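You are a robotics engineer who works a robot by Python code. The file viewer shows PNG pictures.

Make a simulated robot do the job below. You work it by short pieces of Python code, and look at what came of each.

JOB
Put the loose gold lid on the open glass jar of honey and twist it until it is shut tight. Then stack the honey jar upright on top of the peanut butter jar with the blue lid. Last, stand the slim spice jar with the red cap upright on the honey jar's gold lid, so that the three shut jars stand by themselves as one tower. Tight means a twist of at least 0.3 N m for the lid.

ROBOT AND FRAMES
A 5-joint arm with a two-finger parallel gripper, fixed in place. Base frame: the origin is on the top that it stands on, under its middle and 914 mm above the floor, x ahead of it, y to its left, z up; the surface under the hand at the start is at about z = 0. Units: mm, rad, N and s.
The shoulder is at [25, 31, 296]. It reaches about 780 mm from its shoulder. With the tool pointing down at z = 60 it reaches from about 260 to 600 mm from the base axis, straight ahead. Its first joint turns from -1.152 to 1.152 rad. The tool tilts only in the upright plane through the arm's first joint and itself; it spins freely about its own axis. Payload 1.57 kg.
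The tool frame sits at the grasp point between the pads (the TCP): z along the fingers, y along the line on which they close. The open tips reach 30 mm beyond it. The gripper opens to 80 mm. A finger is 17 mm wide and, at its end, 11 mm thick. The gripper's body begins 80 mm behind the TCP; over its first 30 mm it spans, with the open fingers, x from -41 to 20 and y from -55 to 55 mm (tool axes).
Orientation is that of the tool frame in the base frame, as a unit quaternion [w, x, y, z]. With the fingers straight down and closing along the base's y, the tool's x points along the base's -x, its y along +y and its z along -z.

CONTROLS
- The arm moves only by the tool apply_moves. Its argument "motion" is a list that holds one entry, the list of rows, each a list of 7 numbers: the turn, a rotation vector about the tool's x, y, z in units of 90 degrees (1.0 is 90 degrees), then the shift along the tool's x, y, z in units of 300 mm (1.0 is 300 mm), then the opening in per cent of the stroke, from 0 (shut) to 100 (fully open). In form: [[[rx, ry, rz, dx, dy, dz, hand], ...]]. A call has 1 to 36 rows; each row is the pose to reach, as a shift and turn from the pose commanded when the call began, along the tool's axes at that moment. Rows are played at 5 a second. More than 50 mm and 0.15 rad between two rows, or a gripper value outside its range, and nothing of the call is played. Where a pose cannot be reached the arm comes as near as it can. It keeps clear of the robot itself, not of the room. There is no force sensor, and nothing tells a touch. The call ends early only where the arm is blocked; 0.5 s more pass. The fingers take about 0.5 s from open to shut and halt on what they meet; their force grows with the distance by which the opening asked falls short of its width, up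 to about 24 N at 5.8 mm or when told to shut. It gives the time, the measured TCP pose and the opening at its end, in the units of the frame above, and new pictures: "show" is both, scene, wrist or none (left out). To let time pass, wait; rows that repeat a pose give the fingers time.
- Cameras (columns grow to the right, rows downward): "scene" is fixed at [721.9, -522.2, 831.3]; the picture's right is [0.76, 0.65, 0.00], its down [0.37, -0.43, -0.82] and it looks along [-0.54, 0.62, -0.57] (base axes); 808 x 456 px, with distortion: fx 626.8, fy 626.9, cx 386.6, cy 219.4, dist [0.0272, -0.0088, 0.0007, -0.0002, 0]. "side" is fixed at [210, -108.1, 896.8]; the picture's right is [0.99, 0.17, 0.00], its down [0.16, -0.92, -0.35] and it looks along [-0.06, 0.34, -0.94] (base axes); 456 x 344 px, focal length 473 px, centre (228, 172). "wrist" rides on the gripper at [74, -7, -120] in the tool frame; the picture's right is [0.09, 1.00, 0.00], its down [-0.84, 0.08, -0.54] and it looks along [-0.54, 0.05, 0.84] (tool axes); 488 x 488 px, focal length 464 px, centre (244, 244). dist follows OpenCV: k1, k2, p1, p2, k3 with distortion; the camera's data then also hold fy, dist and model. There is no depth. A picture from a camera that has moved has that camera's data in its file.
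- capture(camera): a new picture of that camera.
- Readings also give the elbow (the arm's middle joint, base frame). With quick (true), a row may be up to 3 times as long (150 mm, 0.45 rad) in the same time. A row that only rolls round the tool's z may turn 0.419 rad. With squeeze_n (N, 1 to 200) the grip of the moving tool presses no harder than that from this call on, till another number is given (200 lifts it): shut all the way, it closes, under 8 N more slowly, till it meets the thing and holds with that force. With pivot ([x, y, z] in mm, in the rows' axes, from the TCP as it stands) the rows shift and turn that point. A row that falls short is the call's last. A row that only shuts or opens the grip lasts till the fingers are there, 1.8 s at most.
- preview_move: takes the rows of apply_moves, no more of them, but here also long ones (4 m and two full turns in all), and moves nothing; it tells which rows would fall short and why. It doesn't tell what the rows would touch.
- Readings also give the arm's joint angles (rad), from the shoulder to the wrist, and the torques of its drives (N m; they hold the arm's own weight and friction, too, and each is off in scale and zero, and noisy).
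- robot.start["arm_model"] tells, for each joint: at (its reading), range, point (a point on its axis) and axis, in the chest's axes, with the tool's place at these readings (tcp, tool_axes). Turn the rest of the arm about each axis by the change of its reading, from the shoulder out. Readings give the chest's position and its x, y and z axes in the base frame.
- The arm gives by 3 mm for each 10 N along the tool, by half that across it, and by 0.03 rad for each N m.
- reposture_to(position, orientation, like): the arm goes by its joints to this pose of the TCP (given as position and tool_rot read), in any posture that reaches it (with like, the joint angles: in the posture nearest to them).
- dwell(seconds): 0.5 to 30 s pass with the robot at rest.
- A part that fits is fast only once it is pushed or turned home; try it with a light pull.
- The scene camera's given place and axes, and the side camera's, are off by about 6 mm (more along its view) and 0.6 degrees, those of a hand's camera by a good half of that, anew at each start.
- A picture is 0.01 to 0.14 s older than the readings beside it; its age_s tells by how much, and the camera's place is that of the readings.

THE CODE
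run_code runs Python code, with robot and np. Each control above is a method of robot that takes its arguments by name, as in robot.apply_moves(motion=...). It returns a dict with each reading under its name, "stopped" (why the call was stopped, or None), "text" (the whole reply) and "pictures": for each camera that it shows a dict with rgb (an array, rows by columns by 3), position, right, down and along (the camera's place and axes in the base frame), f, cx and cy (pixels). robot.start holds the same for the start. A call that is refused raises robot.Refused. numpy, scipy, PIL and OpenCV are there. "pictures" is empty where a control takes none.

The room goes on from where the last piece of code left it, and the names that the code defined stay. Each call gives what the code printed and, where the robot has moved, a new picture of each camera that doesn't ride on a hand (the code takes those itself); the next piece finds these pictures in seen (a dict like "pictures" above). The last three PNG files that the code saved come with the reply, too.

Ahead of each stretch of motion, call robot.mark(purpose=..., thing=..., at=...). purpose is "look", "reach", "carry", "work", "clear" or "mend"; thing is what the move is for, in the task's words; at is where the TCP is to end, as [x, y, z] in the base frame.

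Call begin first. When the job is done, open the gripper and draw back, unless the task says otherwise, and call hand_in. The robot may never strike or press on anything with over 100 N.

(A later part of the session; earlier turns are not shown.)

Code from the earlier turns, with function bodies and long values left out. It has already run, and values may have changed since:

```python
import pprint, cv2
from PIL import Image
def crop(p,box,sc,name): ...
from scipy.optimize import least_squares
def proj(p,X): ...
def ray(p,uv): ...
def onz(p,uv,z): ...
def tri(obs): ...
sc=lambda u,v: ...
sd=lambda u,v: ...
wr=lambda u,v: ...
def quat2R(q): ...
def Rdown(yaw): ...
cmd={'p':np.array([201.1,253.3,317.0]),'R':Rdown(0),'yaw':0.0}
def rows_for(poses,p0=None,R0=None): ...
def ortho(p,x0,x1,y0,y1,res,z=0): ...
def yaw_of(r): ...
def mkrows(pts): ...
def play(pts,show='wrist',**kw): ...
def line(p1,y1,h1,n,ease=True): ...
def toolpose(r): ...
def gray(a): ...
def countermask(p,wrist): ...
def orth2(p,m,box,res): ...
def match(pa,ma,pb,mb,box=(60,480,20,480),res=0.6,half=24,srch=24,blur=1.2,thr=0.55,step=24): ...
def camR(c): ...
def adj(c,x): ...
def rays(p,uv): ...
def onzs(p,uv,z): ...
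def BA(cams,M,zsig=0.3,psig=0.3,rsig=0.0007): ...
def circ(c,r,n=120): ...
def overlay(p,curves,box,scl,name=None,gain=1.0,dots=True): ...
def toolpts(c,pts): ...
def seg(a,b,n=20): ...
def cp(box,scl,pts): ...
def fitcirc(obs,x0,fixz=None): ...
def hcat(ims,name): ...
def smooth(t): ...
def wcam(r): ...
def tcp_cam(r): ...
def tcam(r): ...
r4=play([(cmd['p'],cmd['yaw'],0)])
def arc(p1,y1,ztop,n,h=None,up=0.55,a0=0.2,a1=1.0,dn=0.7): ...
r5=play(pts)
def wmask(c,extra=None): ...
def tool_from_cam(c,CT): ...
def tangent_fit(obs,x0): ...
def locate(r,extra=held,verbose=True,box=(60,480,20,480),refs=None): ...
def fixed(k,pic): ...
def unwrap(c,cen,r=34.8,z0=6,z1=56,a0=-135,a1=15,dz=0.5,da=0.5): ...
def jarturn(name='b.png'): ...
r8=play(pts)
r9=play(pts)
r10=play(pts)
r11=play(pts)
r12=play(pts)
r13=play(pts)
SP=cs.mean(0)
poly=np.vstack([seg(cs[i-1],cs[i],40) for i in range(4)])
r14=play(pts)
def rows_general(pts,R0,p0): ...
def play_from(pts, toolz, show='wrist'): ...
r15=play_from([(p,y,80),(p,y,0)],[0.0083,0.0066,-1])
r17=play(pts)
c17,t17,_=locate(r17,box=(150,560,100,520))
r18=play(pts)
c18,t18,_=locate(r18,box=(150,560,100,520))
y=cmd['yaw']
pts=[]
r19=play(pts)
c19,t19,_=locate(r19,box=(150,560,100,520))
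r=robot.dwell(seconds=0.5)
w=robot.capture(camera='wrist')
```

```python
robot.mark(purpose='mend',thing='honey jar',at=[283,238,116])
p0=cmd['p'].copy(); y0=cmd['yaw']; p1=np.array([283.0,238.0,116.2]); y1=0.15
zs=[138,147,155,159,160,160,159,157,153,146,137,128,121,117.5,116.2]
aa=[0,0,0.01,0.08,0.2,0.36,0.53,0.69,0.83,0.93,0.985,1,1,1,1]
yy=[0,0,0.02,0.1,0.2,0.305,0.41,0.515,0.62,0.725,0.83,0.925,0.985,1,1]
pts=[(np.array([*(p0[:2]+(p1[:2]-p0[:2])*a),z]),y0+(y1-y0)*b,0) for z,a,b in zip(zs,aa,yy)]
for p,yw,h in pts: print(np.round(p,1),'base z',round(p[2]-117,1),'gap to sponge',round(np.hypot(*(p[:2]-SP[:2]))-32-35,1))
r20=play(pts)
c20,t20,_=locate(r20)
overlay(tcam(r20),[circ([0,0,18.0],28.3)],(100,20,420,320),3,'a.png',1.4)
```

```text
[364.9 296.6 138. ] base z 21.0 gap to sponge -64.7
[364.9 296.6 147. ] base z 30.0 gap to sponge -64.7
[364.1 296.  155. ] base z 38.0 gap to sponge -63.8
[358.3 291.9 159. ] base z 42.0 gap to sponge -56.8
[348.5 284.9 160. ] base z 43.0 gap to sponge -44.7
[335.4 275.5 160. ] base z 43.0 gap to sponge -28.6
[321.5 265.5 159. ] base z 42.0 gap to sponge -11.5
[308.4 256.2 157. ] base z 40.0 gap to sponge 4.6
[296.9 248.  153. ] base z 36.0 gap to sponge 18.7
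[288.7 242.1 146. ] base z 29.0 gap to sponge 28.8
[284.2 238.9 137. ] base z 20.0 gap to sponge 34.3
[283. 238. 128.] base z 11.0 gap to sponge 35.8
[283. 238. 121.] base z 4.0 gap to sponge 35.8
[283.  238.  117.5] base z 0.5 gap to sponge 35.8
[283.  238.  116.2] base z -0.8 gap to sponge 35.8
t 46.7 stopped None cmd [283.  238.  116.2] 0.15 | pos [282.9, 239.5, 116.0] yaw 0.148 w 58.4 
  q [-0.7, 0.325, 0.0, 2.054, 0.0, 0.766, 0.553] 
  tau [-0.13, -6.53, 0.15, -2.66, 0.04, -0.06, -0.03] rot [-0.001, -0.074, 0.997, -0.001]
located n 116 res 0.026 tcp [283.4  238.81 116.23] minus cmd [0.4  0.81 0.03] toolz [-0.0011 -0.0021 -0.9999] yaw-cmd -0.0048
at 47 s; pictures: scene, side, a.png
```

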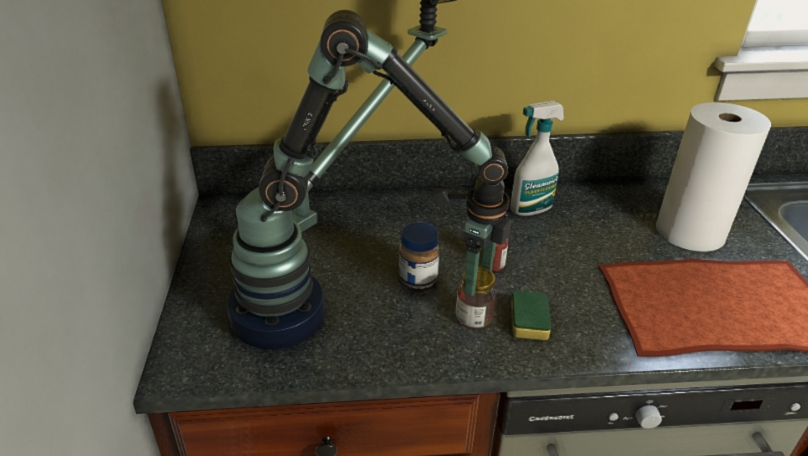

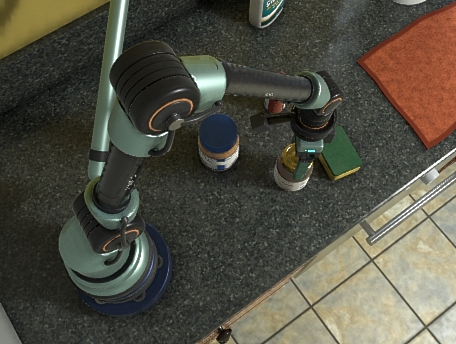

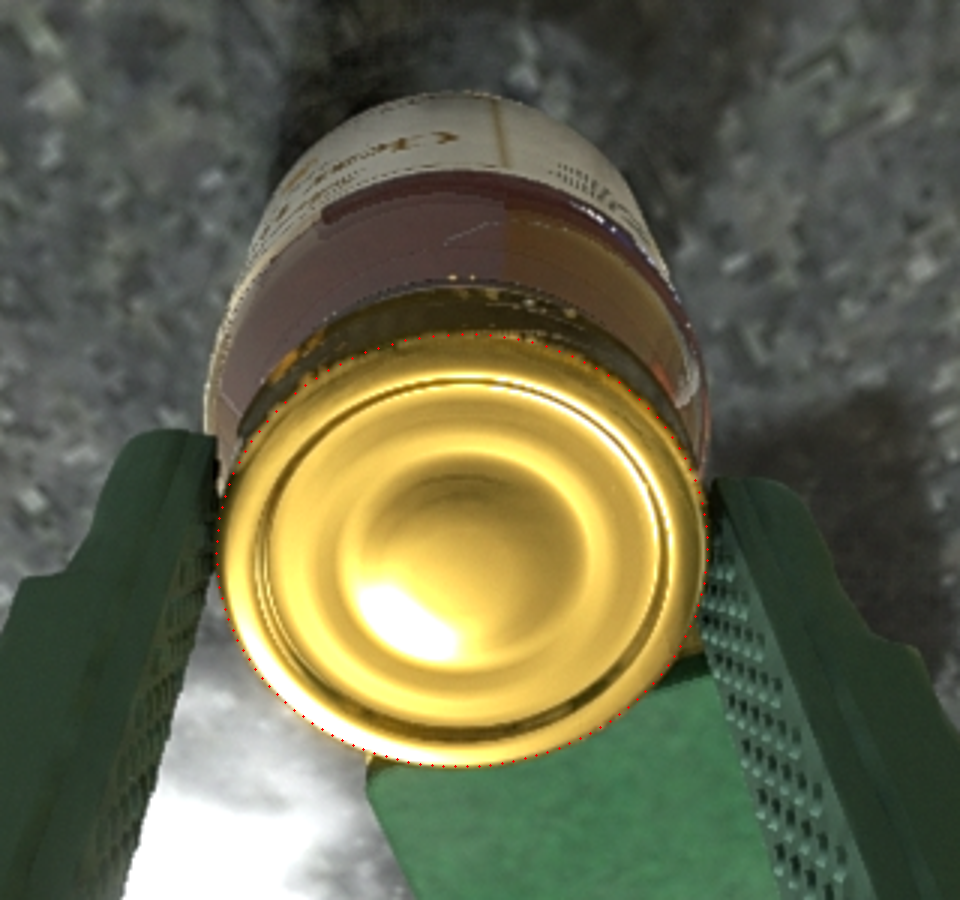

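```python
robot.mark(purpose='work',thing='gold lid',at=[283,239,130])
y=cmd['yaw']; xy=[283.5,238.2]
pts=[(np.array([283.0,238.0,116.2]),y,86)]
for z,h in [(122,86),(130,86),(135,86),(136.5,86),(136.5,72),(136.5,56),(136,51),(134.5,51),(132,51),(129.5,51),(126.5,51),(123.5,51),(121.3,51),(120.3,51)]:
    f=np.clip((130.2-z)/10,0,1); pts.append((np.array([xy[0]-1.6*f,xy[1]-1.3*f,z]),y,h))
r21=play(pts)
c21,t21,_=locate(r21)
overlay(tcam(r21),[circ([0,0,31.8],28.3)],(100,20,420,320),3,'a.png',1.4)
```

```text
t 50.6 stopped None cmd [281.9 236.9 120.3] 0.15 | pos [284.8, 239.2, 128.3] yaw 0.148 w 40.4 
  q [-0.698, 0.286, 0.0, 2.051, 0.0, 0.801, 0.552] 
  tau [0.75, 4.18, -0.15, 2.02, 0.03, -0.22, -0.04] rot [0.001, -0.074, 0.997, 0.001]
located n 124 res 0.024 tcp [284.13 238.77 130.1 ] minus cmd [2.21 1.85 9.8 ] toolz [ 0.0044  0.0031 -0.9999] yaw-cmd -0.0045
at 51 s; pictures: scene, side, a.png
```

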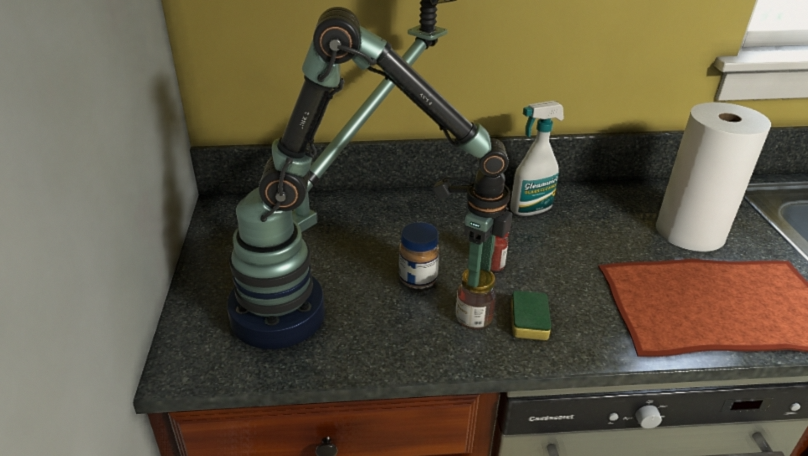

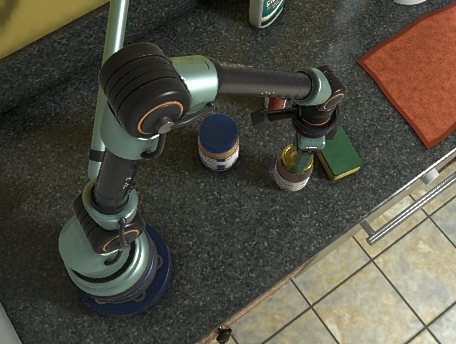

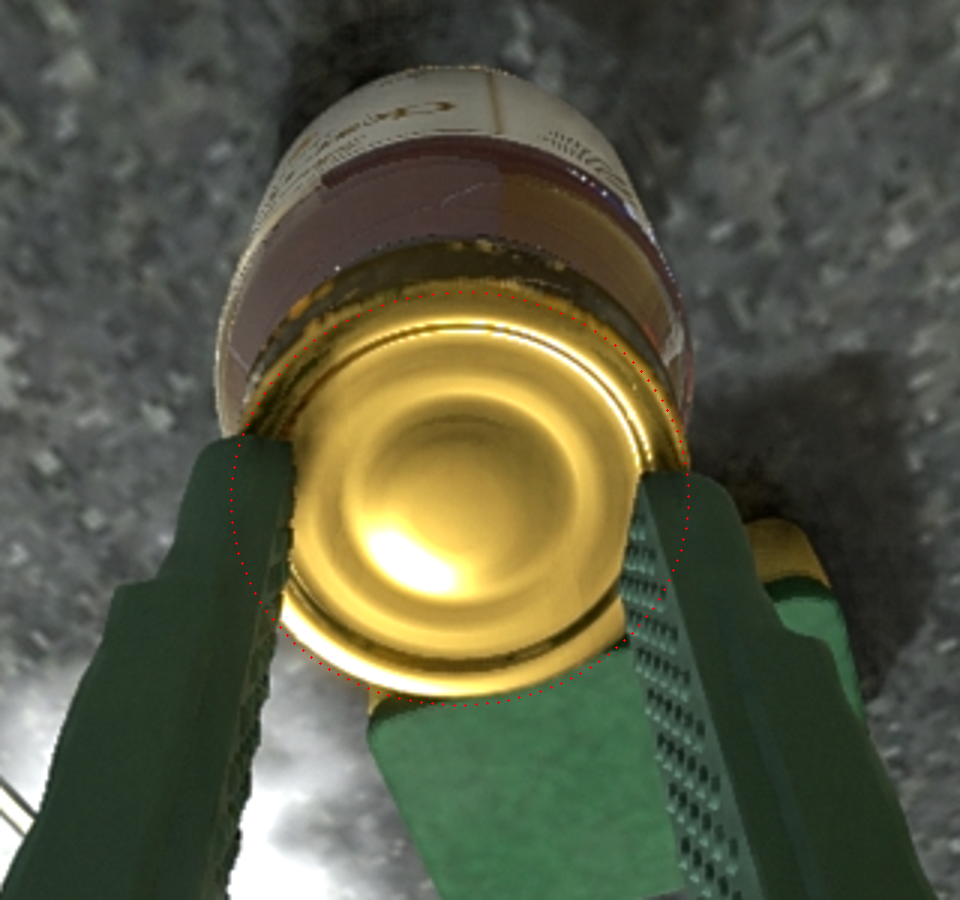

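```python
def label_strip(r,cen_t,zbase):
    # label unwrapped round the jar's axis, in the tool frame
    c=tcam(r); A,Z=np.meshgrid(np.radians(np.arange(-50,50,0.25)),np.arange(14,54,0.5))
    uv=proj(c,np.stack([cen_t[0]+34.8*np.cos(A.ravel()),cen_t[1]+34.8*np.sin(A.ravel()),zbase-Z.ravel()],1)).reshape(A.shape+(2,)).astype(np.float32)-0.5
    return cv2.remap(c['rgb'],uv[...,0],uv[...,1],cv2.INTER_CUBIC)
def pulse(depth,base=11.1):
    p0=cmd['p'].copy(); y=cmd['yaw']; pts=[]
    for g,d in [(base,0.06),(depth,0.205),(4.1,0.26)]:
        k=g-(130.1-p0[2]); pts.append((np.array([p0[0]-0.22*k,p0[1]-0.17*k,130.1-g]),y-d,51))
    return play(pts)
r22=pulse(19.0)
print(r22['text'])
c22,t22,R22=locate(r22)
hcat([overlay(tcam(r),[circ([0,0,31.8],28.3)],(160,30,345,265),4,gain=1.4) for r in (r21,r22)],'a.png')
```

```text
t 51.7 stopped stopped in row 3: the arm was blocked; the commanded pose is now the measured one cmd [283.2 237.9 126. ] -0.11 | pos [285.0, 240.7, 130.1] yaw -0.022 w 40.4 
  q [-0.702, 0.288, 0.0, 2.044, 0.0, 0.805, 0.723] 
  tau [-0.02, -6.04, -0.05, -1.35, 0.03, 0.01, 0.06] rot [0.001, 0.011, 1.0, 0.001]
time: 51.7
position: [285.0, 240.7, 130.1]
tool_rot: [0.001, 0.011, 1.0, 0.001]
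gripper_width: 40.4
joint angles: [-0.702, 0.288, 0.0, 2.044, 0.0, 0.805, 0.723]
joint torques: [-0.02, -6.04, -0.05, -1.35, 0.03, 0.01, 0.06]
elbow: [104.2, 86.3, 535.8]
joints allow a turn about the tool's z of: [2.269, -3.665]
chest position: [-0.5, 0.2, 296.3]
chest axes: [[1.0, 0.0, 0.0], [0.0, 1.0, 0.0], [0.0, 0.0, 1.0]]
stopped in row 3: the arm was blocked; the commanded pose is now the measured one
located n 101 res 0.027 tcp [284.23 240.21 130.37] minus cmd [1.06 2.33 4.37] toolz [ 0.0036  0.0024 -0.9999] yaw-cmd 0.0869
at 52 s; pictures: scene, side, a.png
```

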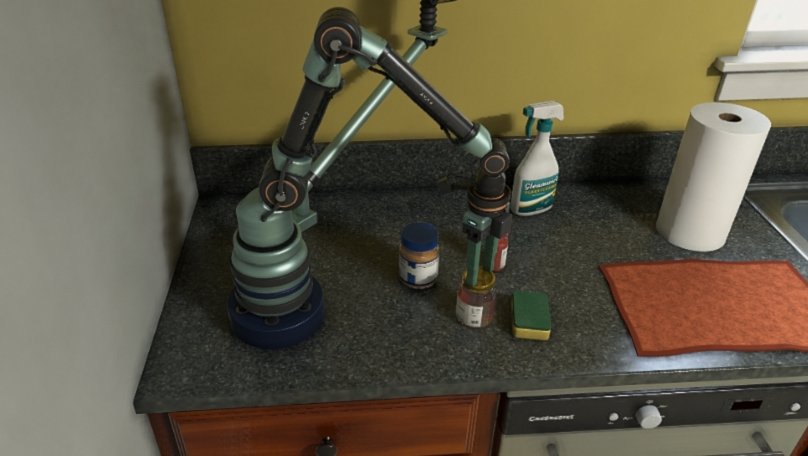

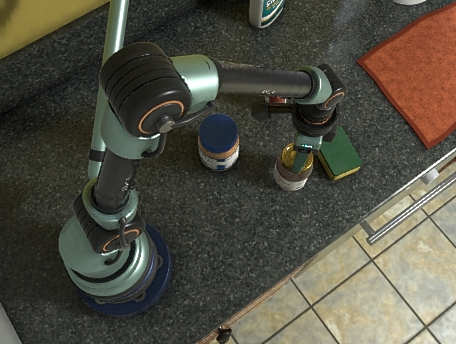

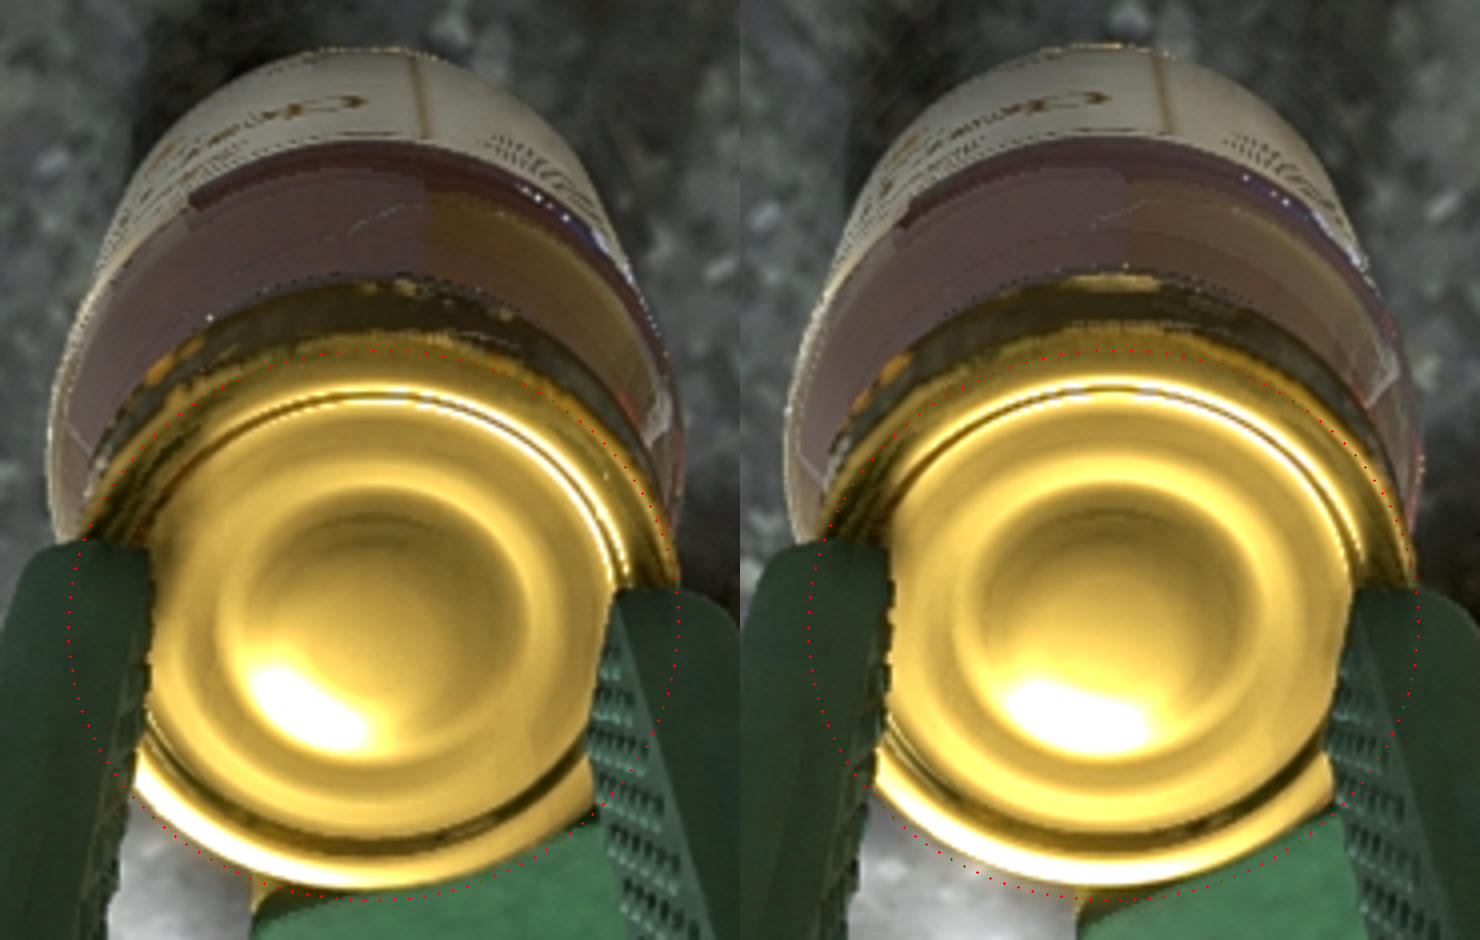

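```python
cmd['p']=t22.copy(); cmd['yaw']=float(np.arctan2(-R22[1,0],-R22[0,0])); print(cmd['yaw'])
def lidtop(r,z,cen,res=0.15,R=30):
    c=tcam(r); xs=np.arange(R,-R,-res); ys=np.arange(-R,R,res); Y,X=np.meshgrid(ys,xs)
    uv=proj(c,np.stack([X.ravel()+cen[0],Y.ravel()+cen[1],np.full(X.size,z)],1)).reshape(X.shape+(2,)).astype(np.float32)-0.5
    return cv2.remap(c['rgb'],uv[...,0],uv[...,1],cv2.INTER_CUBIC)
def hp(im,s1=2.0,s2=7,g=14):
    a=np.log(im.astype(np.float32).mean(2)+5); d=cv2.GaussianBlur(a,(0,0),s1)-cv2.GaussianBlur(a,(0,0),s2)
    return np.clip(128+d*255*g,0,255).astype(np.uint8)
FR={'r5':(r5,18.7),'r8':(r8,18.4),'r9':(r9,15.8),'r11':(r11,31.8),'r12':(r12,31.5),'r13':(r13,31.8),'r14':(r14,17.8),'r19':(r19,17.8),'r20':(r20,17.8),'r21':(r21,31.6),'r22':(r22,31.8),'r17':(r17,17.8)}
tiles=[]
for k,(r,z) in FR.items():
    t=hp(lidtop(r,z,(0,0))); cv2.putText(t,k,(5,25),0,0.8,255,2); tiles.append(t)
Image.fromarray(np.vstack([np.hstack(tiles[i:i+4]) for i in (0,4,8)])).save('a.png')
```

```text
-0.023075736096502278
at 52 s; pictures: a.png
```

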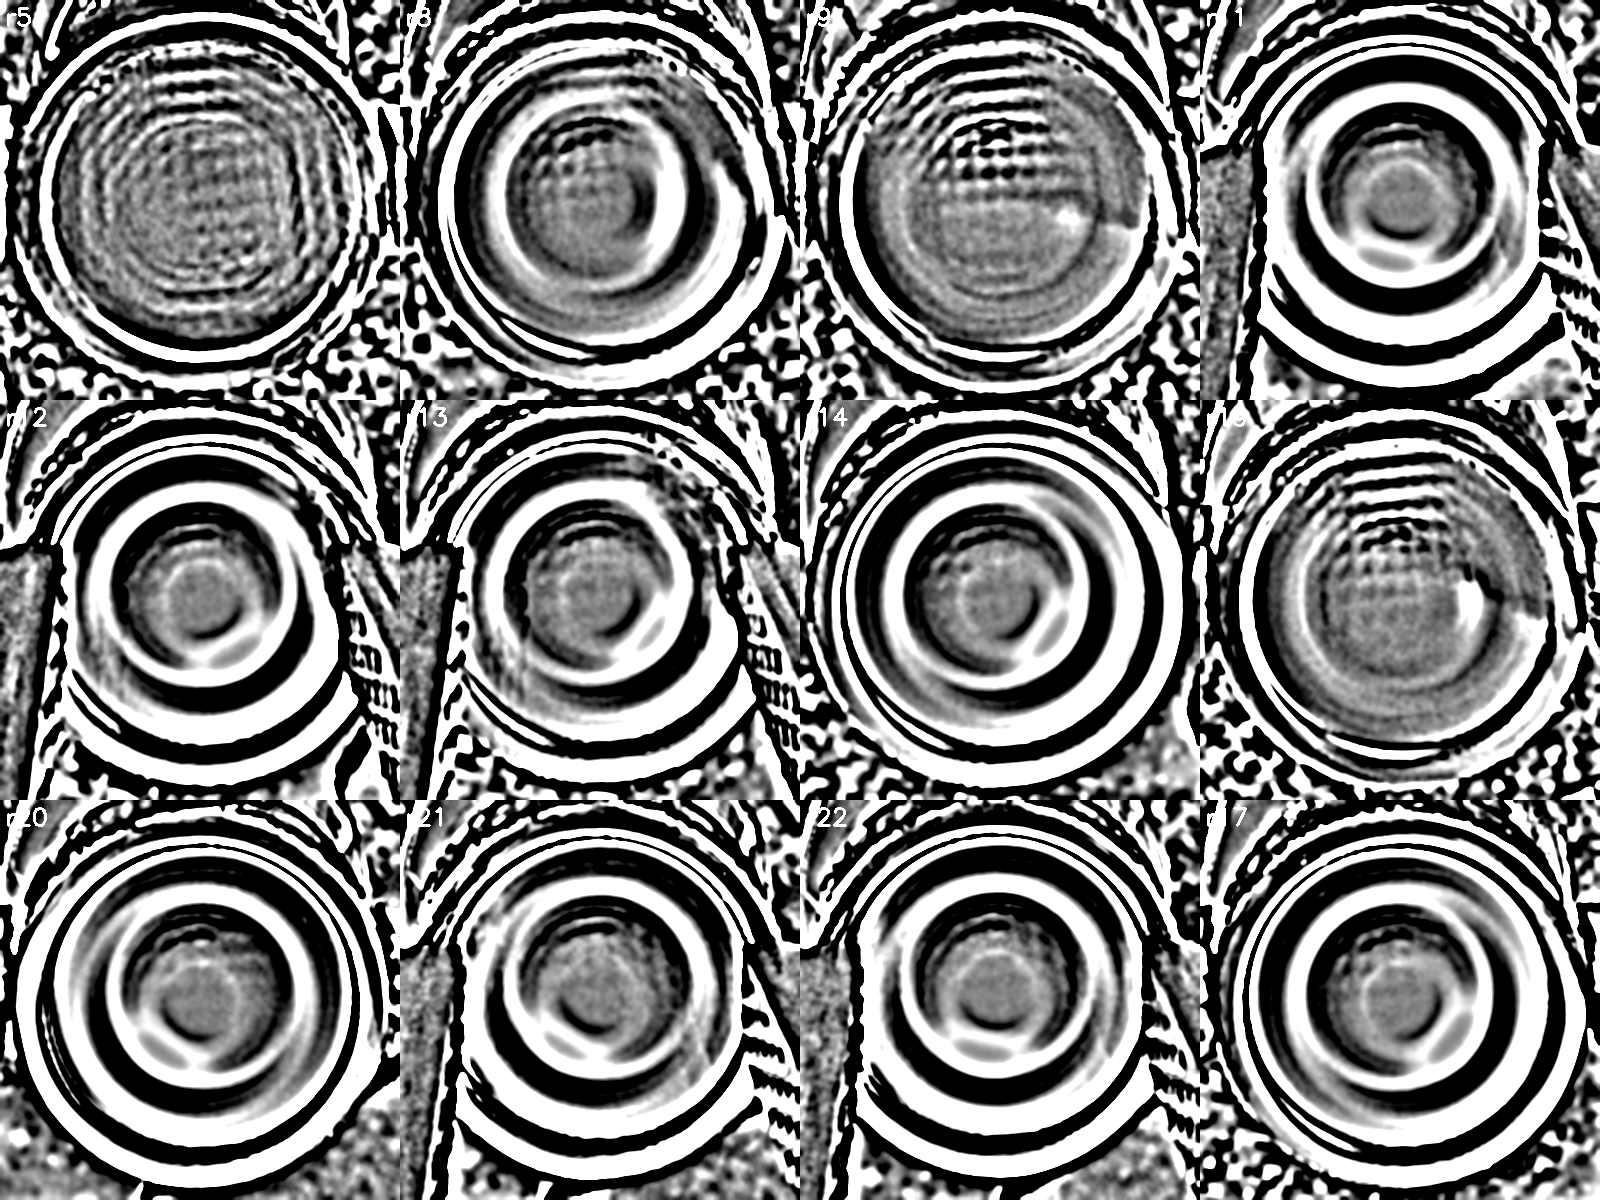

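```python
def lidcentre(r,z):
    # centre of the lid's top from the dark ring (r about 23 mm), by edge fit on its far and near arcs
    c=tcam(r); g=cv2.GaussianBlur(gray(c['rgb']),(0,0),0.7)
    best=None
    ang=np.radians(np.concatenate([np.arange(150,211,2)]))
    def sample(cx,cy,rad,ang):
        uv=proj(c,np.stack([cx+rad*np.cos(ang),cy+rad*np.sin(ang),np.full(len(ang),z)],1)).astype(np.float32)-0.5
        return cv2.remap(g,uv[None,:,0],uv[None,:,1],cv2.INTER_LINEAR)[0]
    pts=[]
    for a in np.radians(np.arange(135,226,3)):
        rs=np.arange(25.5,31,0.05); uv=proj(c,np.stack([rs*np.cos(a),rs*np.sin(a),np.full(len(rs),z)],1)).astype(np.float32)-0.5
        im=c['rgb'].astype(np.float32); yel=cv2.GaussianBlur(im[...,0]-im[...,2],(0,0),0.7)
        v=cv2.remap(yel,uv[None,:,0],uv[None,:,1],cv2.INTER_CUBIC)[0]; k=np.argmin(np.gradient(cv2.GaussianBlur(v[None],(0,0),3)[0])); pts.append([rs[k]*np.cos(a),rs[k]*np.sin(a)])
    pts=np.array(pts); so=least_squares(lambda x:np.linalg.norm(pts-x,axis=1)-28.3,[0,0],loss='soft_l1',f_scale=0.1); return so.x
def skirt(r,z,cen,a=75):
    c=tcam(r); A,Z=np.meshgrid(np.radians(np.arange(-a,a,0.125)),np.arange(22,-3,-0.25))
    uv=proj(c,np.stack([cen[0]+28.6*np.cos(A.ravel()),cen[1]+28.6*np.sin(A.ravel()),z+Z.ravel()],1)).reshape(A.shape+(2,)).astype(np.float32)-0.5
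    return cv2.remap(c['rgb'],uv[...,0],uv[...,1],cv2.INTER_CUBIC)
FR={'r4':(r4,18.7),'r5':(r5,18.7),'r8':(r8,18.4),'r9':(r9,15.8),'r10':(r10,34.6),'r11':(r11,31.8),'r12':(r12,31.5),'r13':(r13,31.8),'r15':(r15,17.7),'r19':(r19,17.7),'r20':(r20,17.7),'r21':(r21,31.6),'r22':(r22,31.8)}
tiles=[]; CEN={}
for k,(r,z) in FR.items():
    cen=lidcentre(r,z); CEN[k]=cen
    t=np.clip((skirt(r,z,cen)/255.)**0.6*330,0,255).astype(np.uint8).copy(); cv2.putText(t,k,(5,25),0,0.8,(255,255,255),2); tiles.append(t)
    ls=label_strip(r,cen,z+98.5); g=cv2.GaussianBlur((ls[...,0].astype(np.float32)+ls[...,1])/2-ls[...,2],(0,0),2)[10:70].mean(0)
    j=220+np.argmax(g[220:310]); print(k,np.round(cen,2),'label line deg',-50+0.25*j)
Image.fromarray(np.vstack(tiles)).save('a.png')
```

```text
r4 [-0.22 -0.19] label line deg 5.0
r5 [-0.1   0.09] label line deg 27.25
r8 [ 0.06 -0.01] label line deg 12.5
r9 [-0.35 -0.07] label line deg 5.0
r10 [2.33 0.8 ] label line deg 7.25
r11 [1.89 1.88] label line deg 7.75
r12 [ 1.71 -1.79] label line deg 9.0
r13 [ 1.23 -1.26] label line deg 6.25
r15 [ 0.26 -0.41] label line deg 5.5
r19 [ 0.11 -0.07] label line deg 5.0
r20 [1.4  2.31] label line deg 10.25
r21 [ 1.42 -0.16] label line deg 5.0
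r22 [ 1.2  -1.01] label line deg 7.0
at 52 s; pictures: a.png
```

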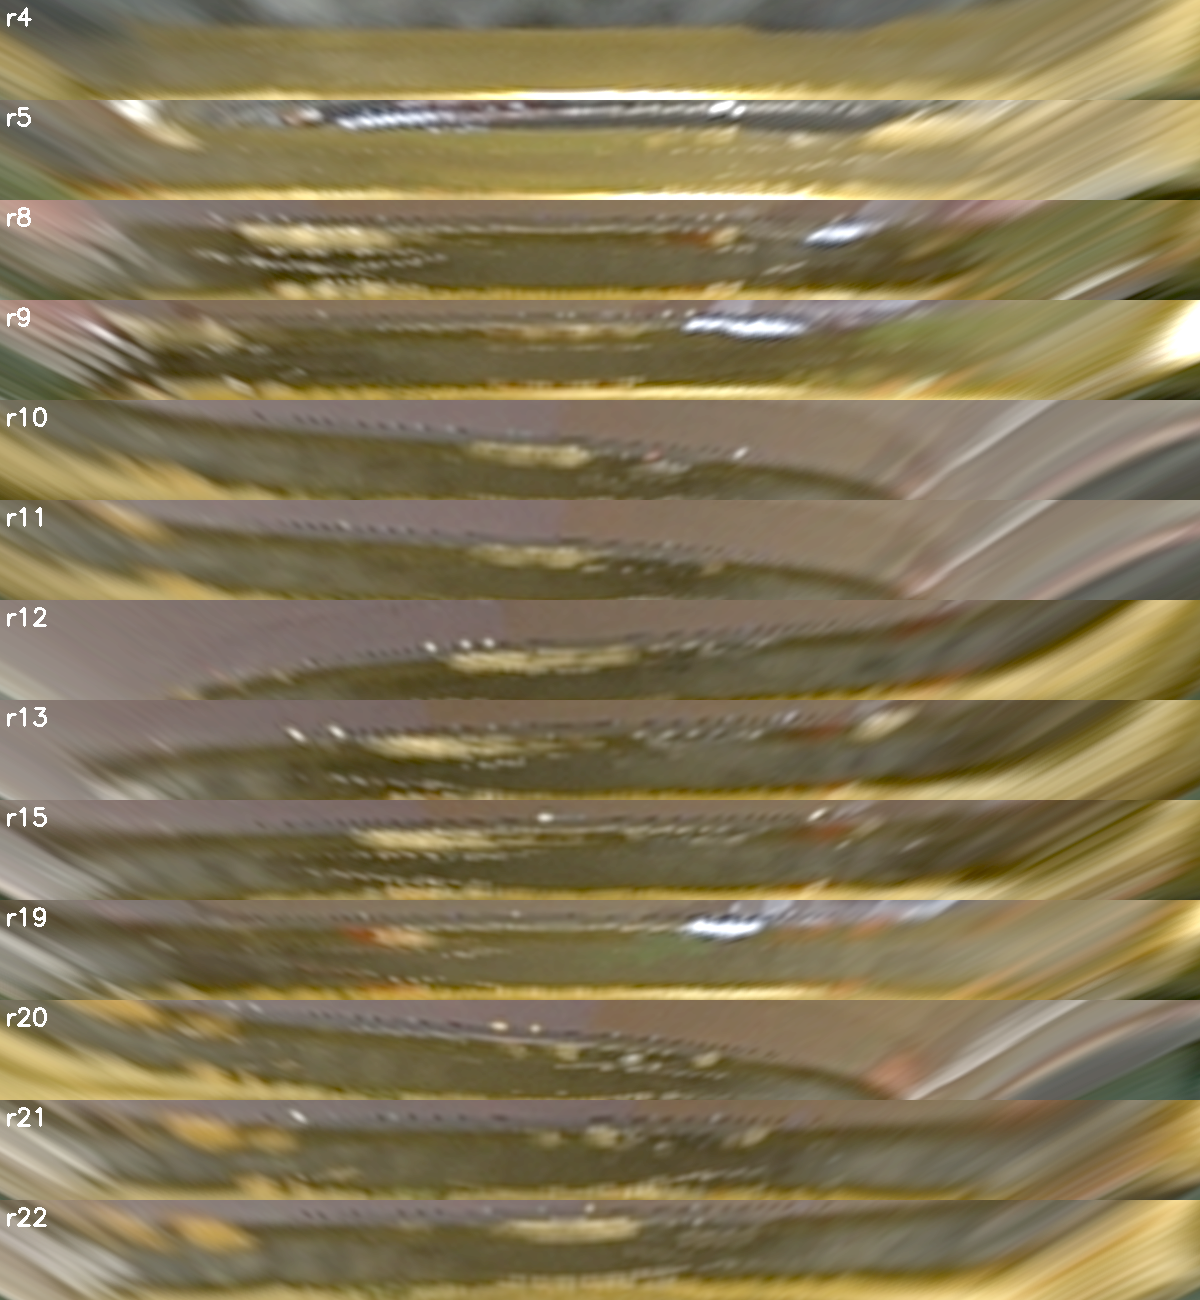

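```python
def zoom(r,box,scl,gam=0.65,gain=330):
    im=r['pictures']['wrist']['rgb'][box[1]:box[3],box[0]:box[2]]
    im=cv2.resize(im,None,fx=scl,fy=scl,interpolation=cv2.INTER_LANCZOS4)
    return np.clip((im/255.)**gam*gain,0,255).astype(np.uint8)
tiles=[]
for k in ('r11','r12','r13','r21','r22'):
    t=zoom(FR[k][0],(200,90,320,130),7).copy(); cv2.putText(t,k,(5,25),0,0.8,(255,255,255),2); tiles.append(t)
Image.fromarray(np.vstack(tiles)).save('a.png')
tiles=[]
for k in ('r5','r8','r9','r15','r20'):
    t=zoom(FR[k][0],(200,106,320,146),7).copy(); cv2.putText(t,k,(5,25),0,0.8,(255,255,255),2); tiles.append(t)
Image.fromarray(np.vstack(tiles)).save('b.png')
```

```text
at 52 s; pictures: a.png, b.png
```

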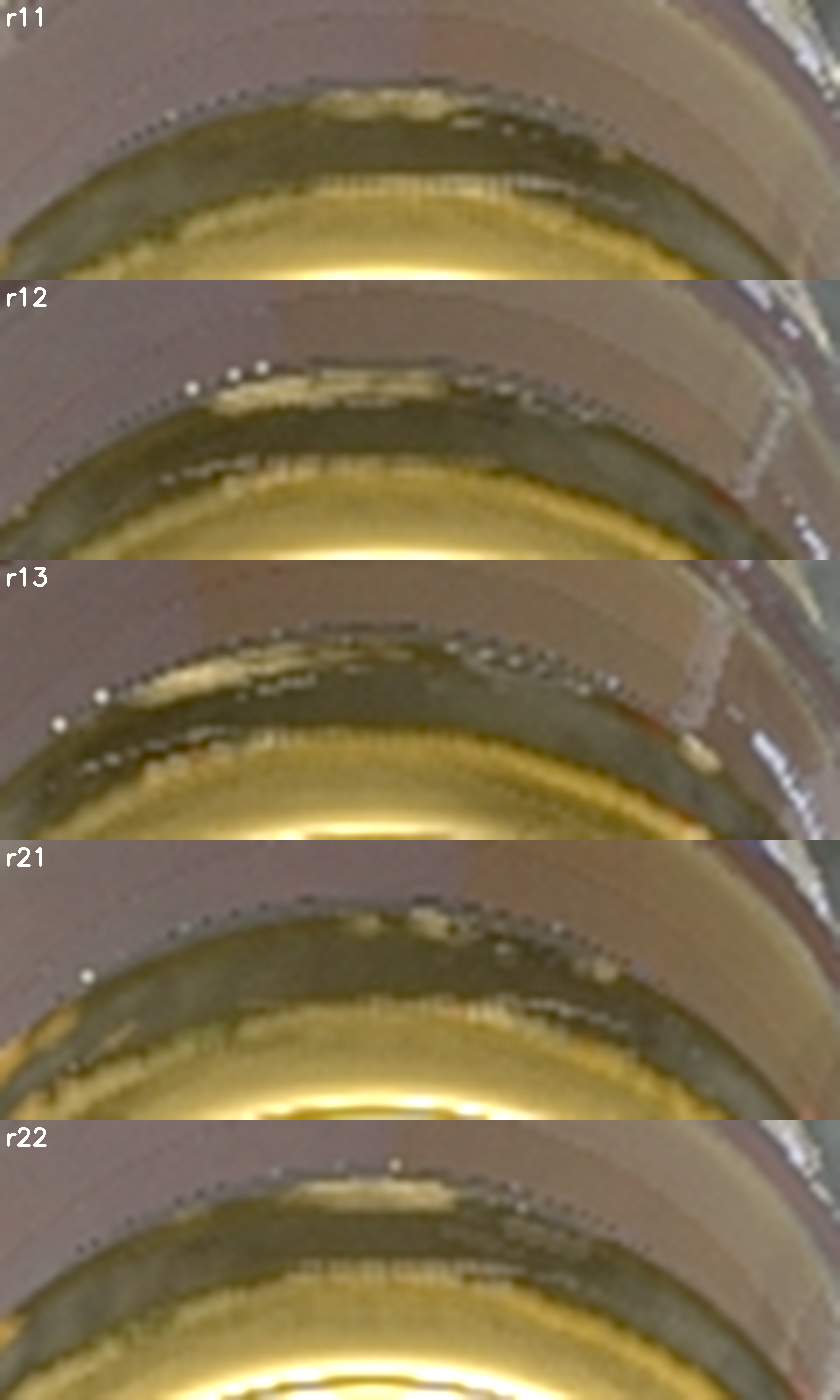

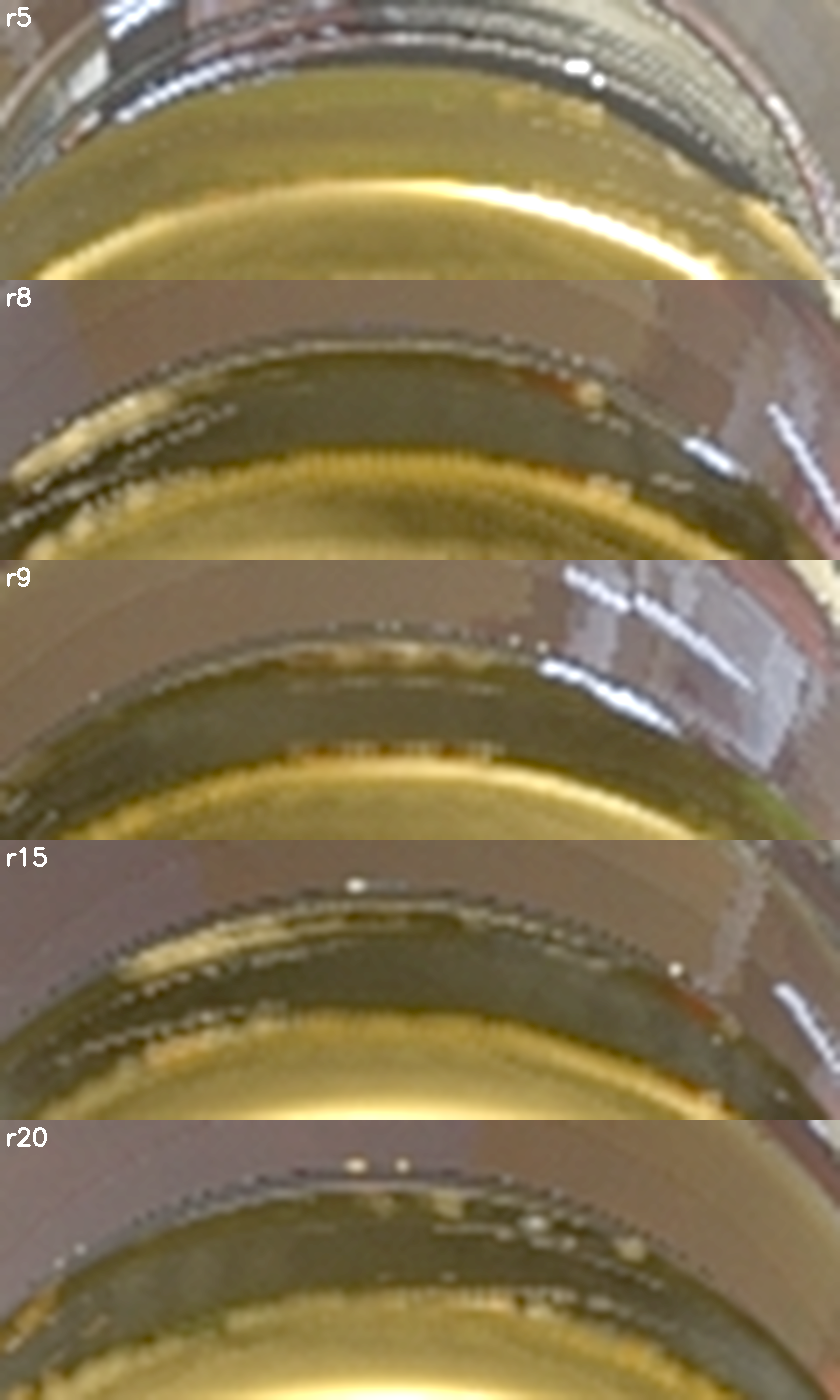

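```python
def samp(c,img,P):
    uv=proj(c,P.reshape(-1,3)).reshape(P.shape[:-1]+(2,)).astype(np.float32)-0.5
    return cv2.remap(img,uv[...,0],uv[...,1],cv2.INTER_CUBIC)
def ringcentre(r,z):
    # inner groove of the lid top, by symmetric fit of the radial profile
    c=tcam(r); g=cv2.GaussianBlur(np.log(gray(c['rgb'])+5),(0,0),0.6); g=g-cv2.GaussianBlur(g,(0,0),2.5)
    ang=np.radians(np.concatenate([np.arange(-48,49,3),np.arange(140,221,3)])); rs=np.arange(21,25.5,0.1)
    A,Rr=np.meshgrid(ang,rs); best=(-1,None)
    for cx in np.arange(-1.5,3,0.1):
        for cy in np.arange(-1.6,1.61,0.1):
            v=samp(c,g,np.stack([cx+Rr*np.cos(A),cy+Rr*np.sin(A),np.full(A.shape,z)],-1)); sc_=-v.mean(1).min()
            if sc_>best[0]: best=(sc_,np.array([cx,cy]))
    return best[1]
tiles=[]; 
for k in ('r11','r12','r13','r15','r19','r20','r21','r22'):
    r,z=FR[k]; cen=ringcentre(r,z); CEN[k]=cen; c=tcam(r)
    im=c['rgb'].astype(np.float32)+3; yel=np.log((im[...,0]+im[...,1])/2/im[...,2])
    A,Z=np.meshgrid(np.radians(np.arange(-20,50,0.1)),np.arange(19,9,-0.1))
    v=samp(c,cv2.GaussianBlur(yel,(0,0),0.5),np.stack([cen[0]+28.8*np.cos(A),cen[1]+28.8*np.sin(A),z+Z],-1))
    t=np.clip((v-0.1)*330,0,255).astype(np.uint8)
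    A2,Z2=np.meshgrid(np.radians(np.arange(-20,50,0.1)),np.arange(16,52,1.0))
    v2=samp(c,yel,np.stack([cen[0]+34.8*np.cos(A2),cen[1]+34.8*np.sin(A2),z+98.5-Z2],-1)); prof=cv2.GaussianBlur(v2.mean(0)[None],(0,0),6)[0]
    j=230+np.argmax(prof[230:450]); t2=np.clip((v2-0.1)*500,0,255).astype(np.uint8)
    print(k,np.round(cen,2),'label line',round(-20+0.1*j,1))
    tt=np.vstack([t2,t]); tt=cv2.resize(tt,None,fx=1.5,fy=1.1); cv2.putText(tt,k,(5,65),0,0.8,255,2); tiles.append(tt)
Image.fromarray(np.vstack(tiles)).save('a.png')
```

```text
r11 [0.3 0.4] label line 11.6
r12 [0.5 0.3] label line 6.0
r13 [2.2 0.4] label line 3.0
r15 [0.4 0.1] label line 4.6
r19 [1.4 0.1] label line 3.2
r20 [0.3 0.1] label line 4.4
r21 [ 1.4 -0.2] label line 4.4
r22 [ 1.8 -0.5] label line 5.5
at 52 s; pictures: a.png
```

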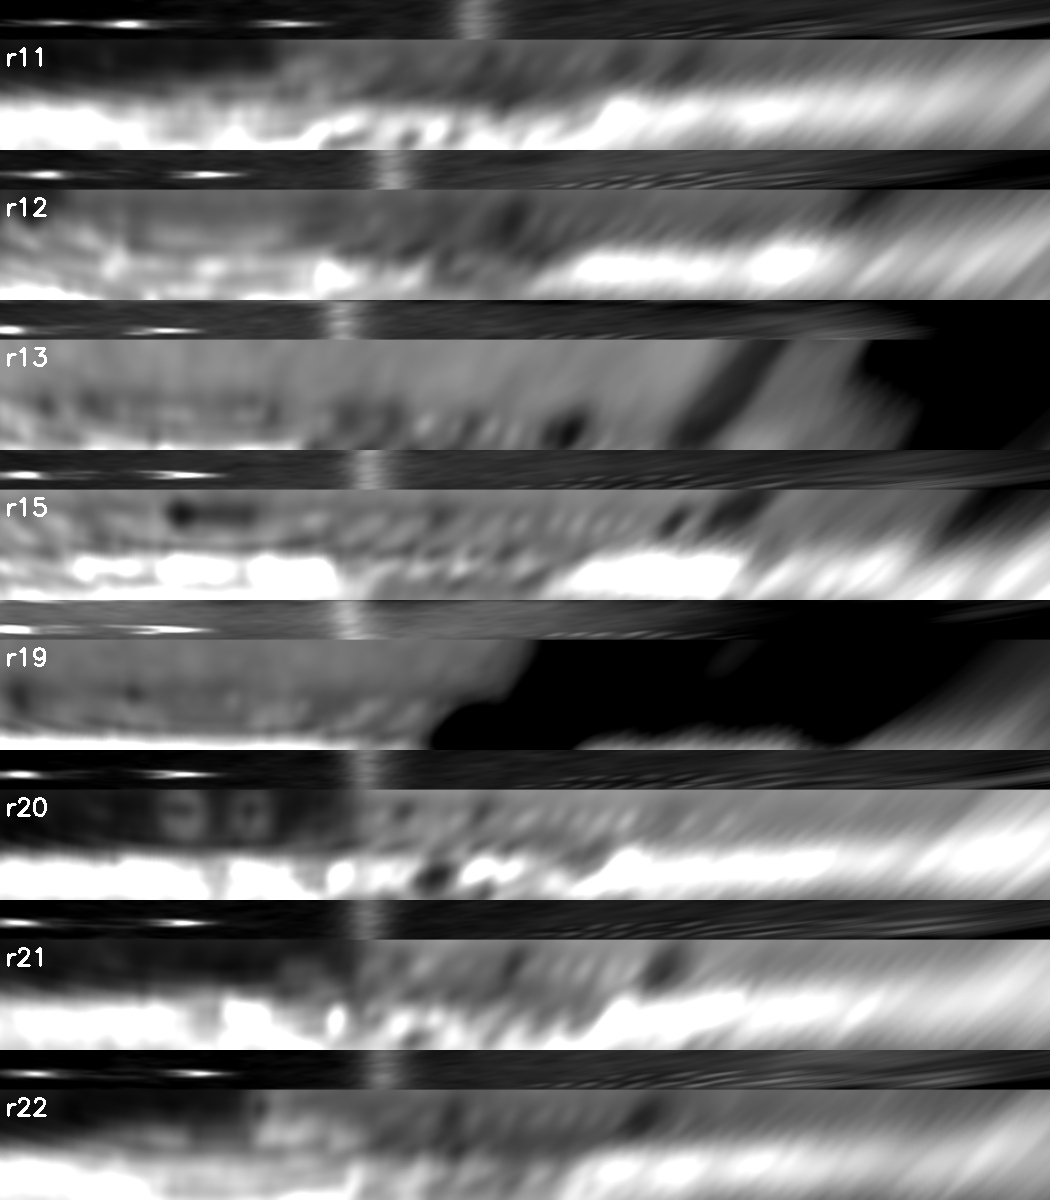

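```python
def avgcap(n=8):
    ws=[robot.capture(camera='wrist') for _ in range(n)]
    a=np.mean([w['pictures']['wrist']['rgb'].astype(np.float32) for w in ws],0)
    print('grain',np.std(ws[0]['pictures']['wrist']['rgb'].astype(np.float32)-a))
    w=ws[-1]; w['pictures']['wrist']['rgb']=np.clip(a+0.5,0,255).astype(np.uint8); return w
w22=avgcap(); FR['w22']=(w22,31.8); CEN['w22']=CEN['r22']
CEN['r13']=np.array([1.0,-0.3])
def strip2(k):
    r,z=FR[k]; cen=CEN[k]; c=tcam(r)
    A,Z=np.meshgrid(np.radians(np.arange(-10,35,0.04)),np.arange(16,6,-0.07))
    v=samp(c,c['rgb'].astype(np.float32),np.stack([cen[0]+28.8*np.cos(A),cen[1]+28.8*np.sin(A),z+Z],-1))
    t=np.clip((v-15)*2.6,0,255).astype(np.uint8).copy(); cv2.putText(t,k,(5,25),0,0.8,(255,255,255),2)
    for a in range(-10,35,5): cv2.line(t,(int((a+10)/0.04),0),(int((a+10)/0.04),8),(255,255,255),1)
    return t
Image.fromarray(np.vstack([strip2(k) for k in ('r11','r12','r13','r15','r20','r21','r22','w22')])).save('a.png')
```

```text
grain 2.3026376
at 52 s; pictures: a.png
```

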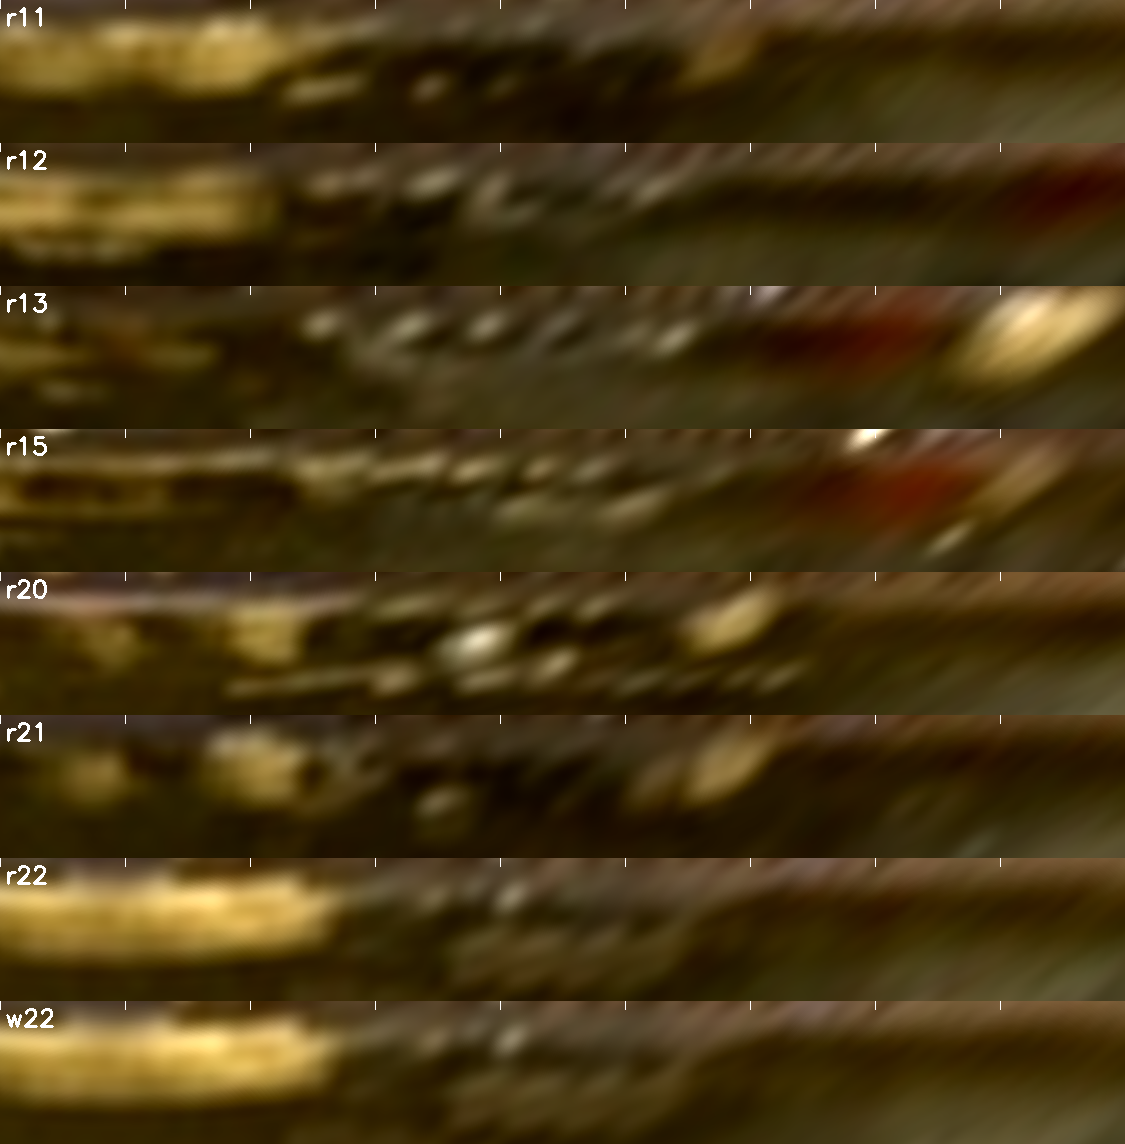

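```python
robot.mark(purpose='work',thing='gold lid',at=[283,240,130])
p0=cmd['p']+np.array([-1.4,-0.4,0]); y=cmd['yaw']; pts=[]
for g,d in [(-0.9,0),(3.5,0),(7.5,0),(10.2,0.0),(11.2,0.04),(20.0,0.18),(20.0,0.32)]:
    k=max(g,0); pts.append((np.array([p0[0]-0.19*k,p0[1]-0.15*k,130.2-g]),y-d,51))
r23=play(pts)
print(r23['text'])
c23,t23,R23=locate(r23)
FR['r23']=(r23,31.8); CEN['r23']=ringcentre(r23,31.8); print(CEN['r23'])
def labelline(k):
    r,z=FR[k]; cen=CEN[k]; c=tcam(r); im=c['rgb'].astype(np.float32)+3; yel=np.log((im[...,0]+im[...,1])/2/im[...,2])
    A2,Z2=np.meshgrid(np.radians(np.arange(-25,30,0.1)),np.arange(16,52,1.0))
    v2=samp(c,yel,np.stack([cen[0]+34.8*np.cos(A2),cen[1]+34.8*np.sin(A2),z+98.5-Z2],-1)); prof=cv2.GaussianBlur(np.median(v2,0)[None],(0,0),6)[0]
    return round(-25+0.1*(100+np.argmax(prof[100:450])),1)
print([(k,labelline(k)) for k in ('r11','r12','r21','r22','r23')])
Image.fromarray(np.vstack([strip2(k) for k in ('r11','r12','r15','r21','w22','r23')])).save('a.png')
hcat([overlay(tcam(r),[circ([0,0,31.8],28.3)],(160,30,345,265),4,gain=1.4) for r in (r22,r23)],'b.png')
```

```text
t 53.4 stopped stopped in row 7: the arm was blocked; the commanded pose is now the measured one cmd [279.  236.8 110.2] -0.343 | pos [282.8, 239.1, 130.1] yaw -0.082 w 40.4 
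  q [-0.702, 0.279, 0.0, 2.058, 0.0, 0.796, 0.782] 
  tau [-0.25, -5.71, 0.08, -1.13, 0.04, -0.05, 0.08] rot [0.003, 0.041, 0.999, 0.003]
time: 53.4
position: [282.8, 239.1, 130.1]
tool_rot: [0.003, 0.041, 0.999, 0.003]
gripper_width: 40.4
joint angles: [-0.702, 0.279, 0.0, 2.058, 0.0, 0.796, 0.782]
joint torques: [-0.25, -5.71, 0.08, -1.13, 0.04, -0.05, 0.08]
elbow: [101.0, 86.5, 537.7]
joints allow a turn about the tool's z of: [2.094, -3.665]
chest position: [-0.5, 0.2, 296.3]
chest axes: [[1.0, 0.0, 0.0], [0.0, 1.0, 0.0], [0.0, 0.0, 1.0]]
stopped in row 7: the arm was blocked; the commanded pose is now the measured one
located n 102 res 0.039 tcp [282.52 239.   130.37] minus cmd [ 3.49  2.19 20.17] toolz [ 0.0079  0.0062 -0.9999] yaw-cmd 0.261
[0.3 0.3]
[('r11', np.float64(11.6)), ('r12', np.float64(6.0)), ('r21', np.float64(4.5)), ('r22', np.float64(5.5)), ('r23', np.float64(5.6))]
at 53 s; pictures: scene, side, a.png, b.png
```

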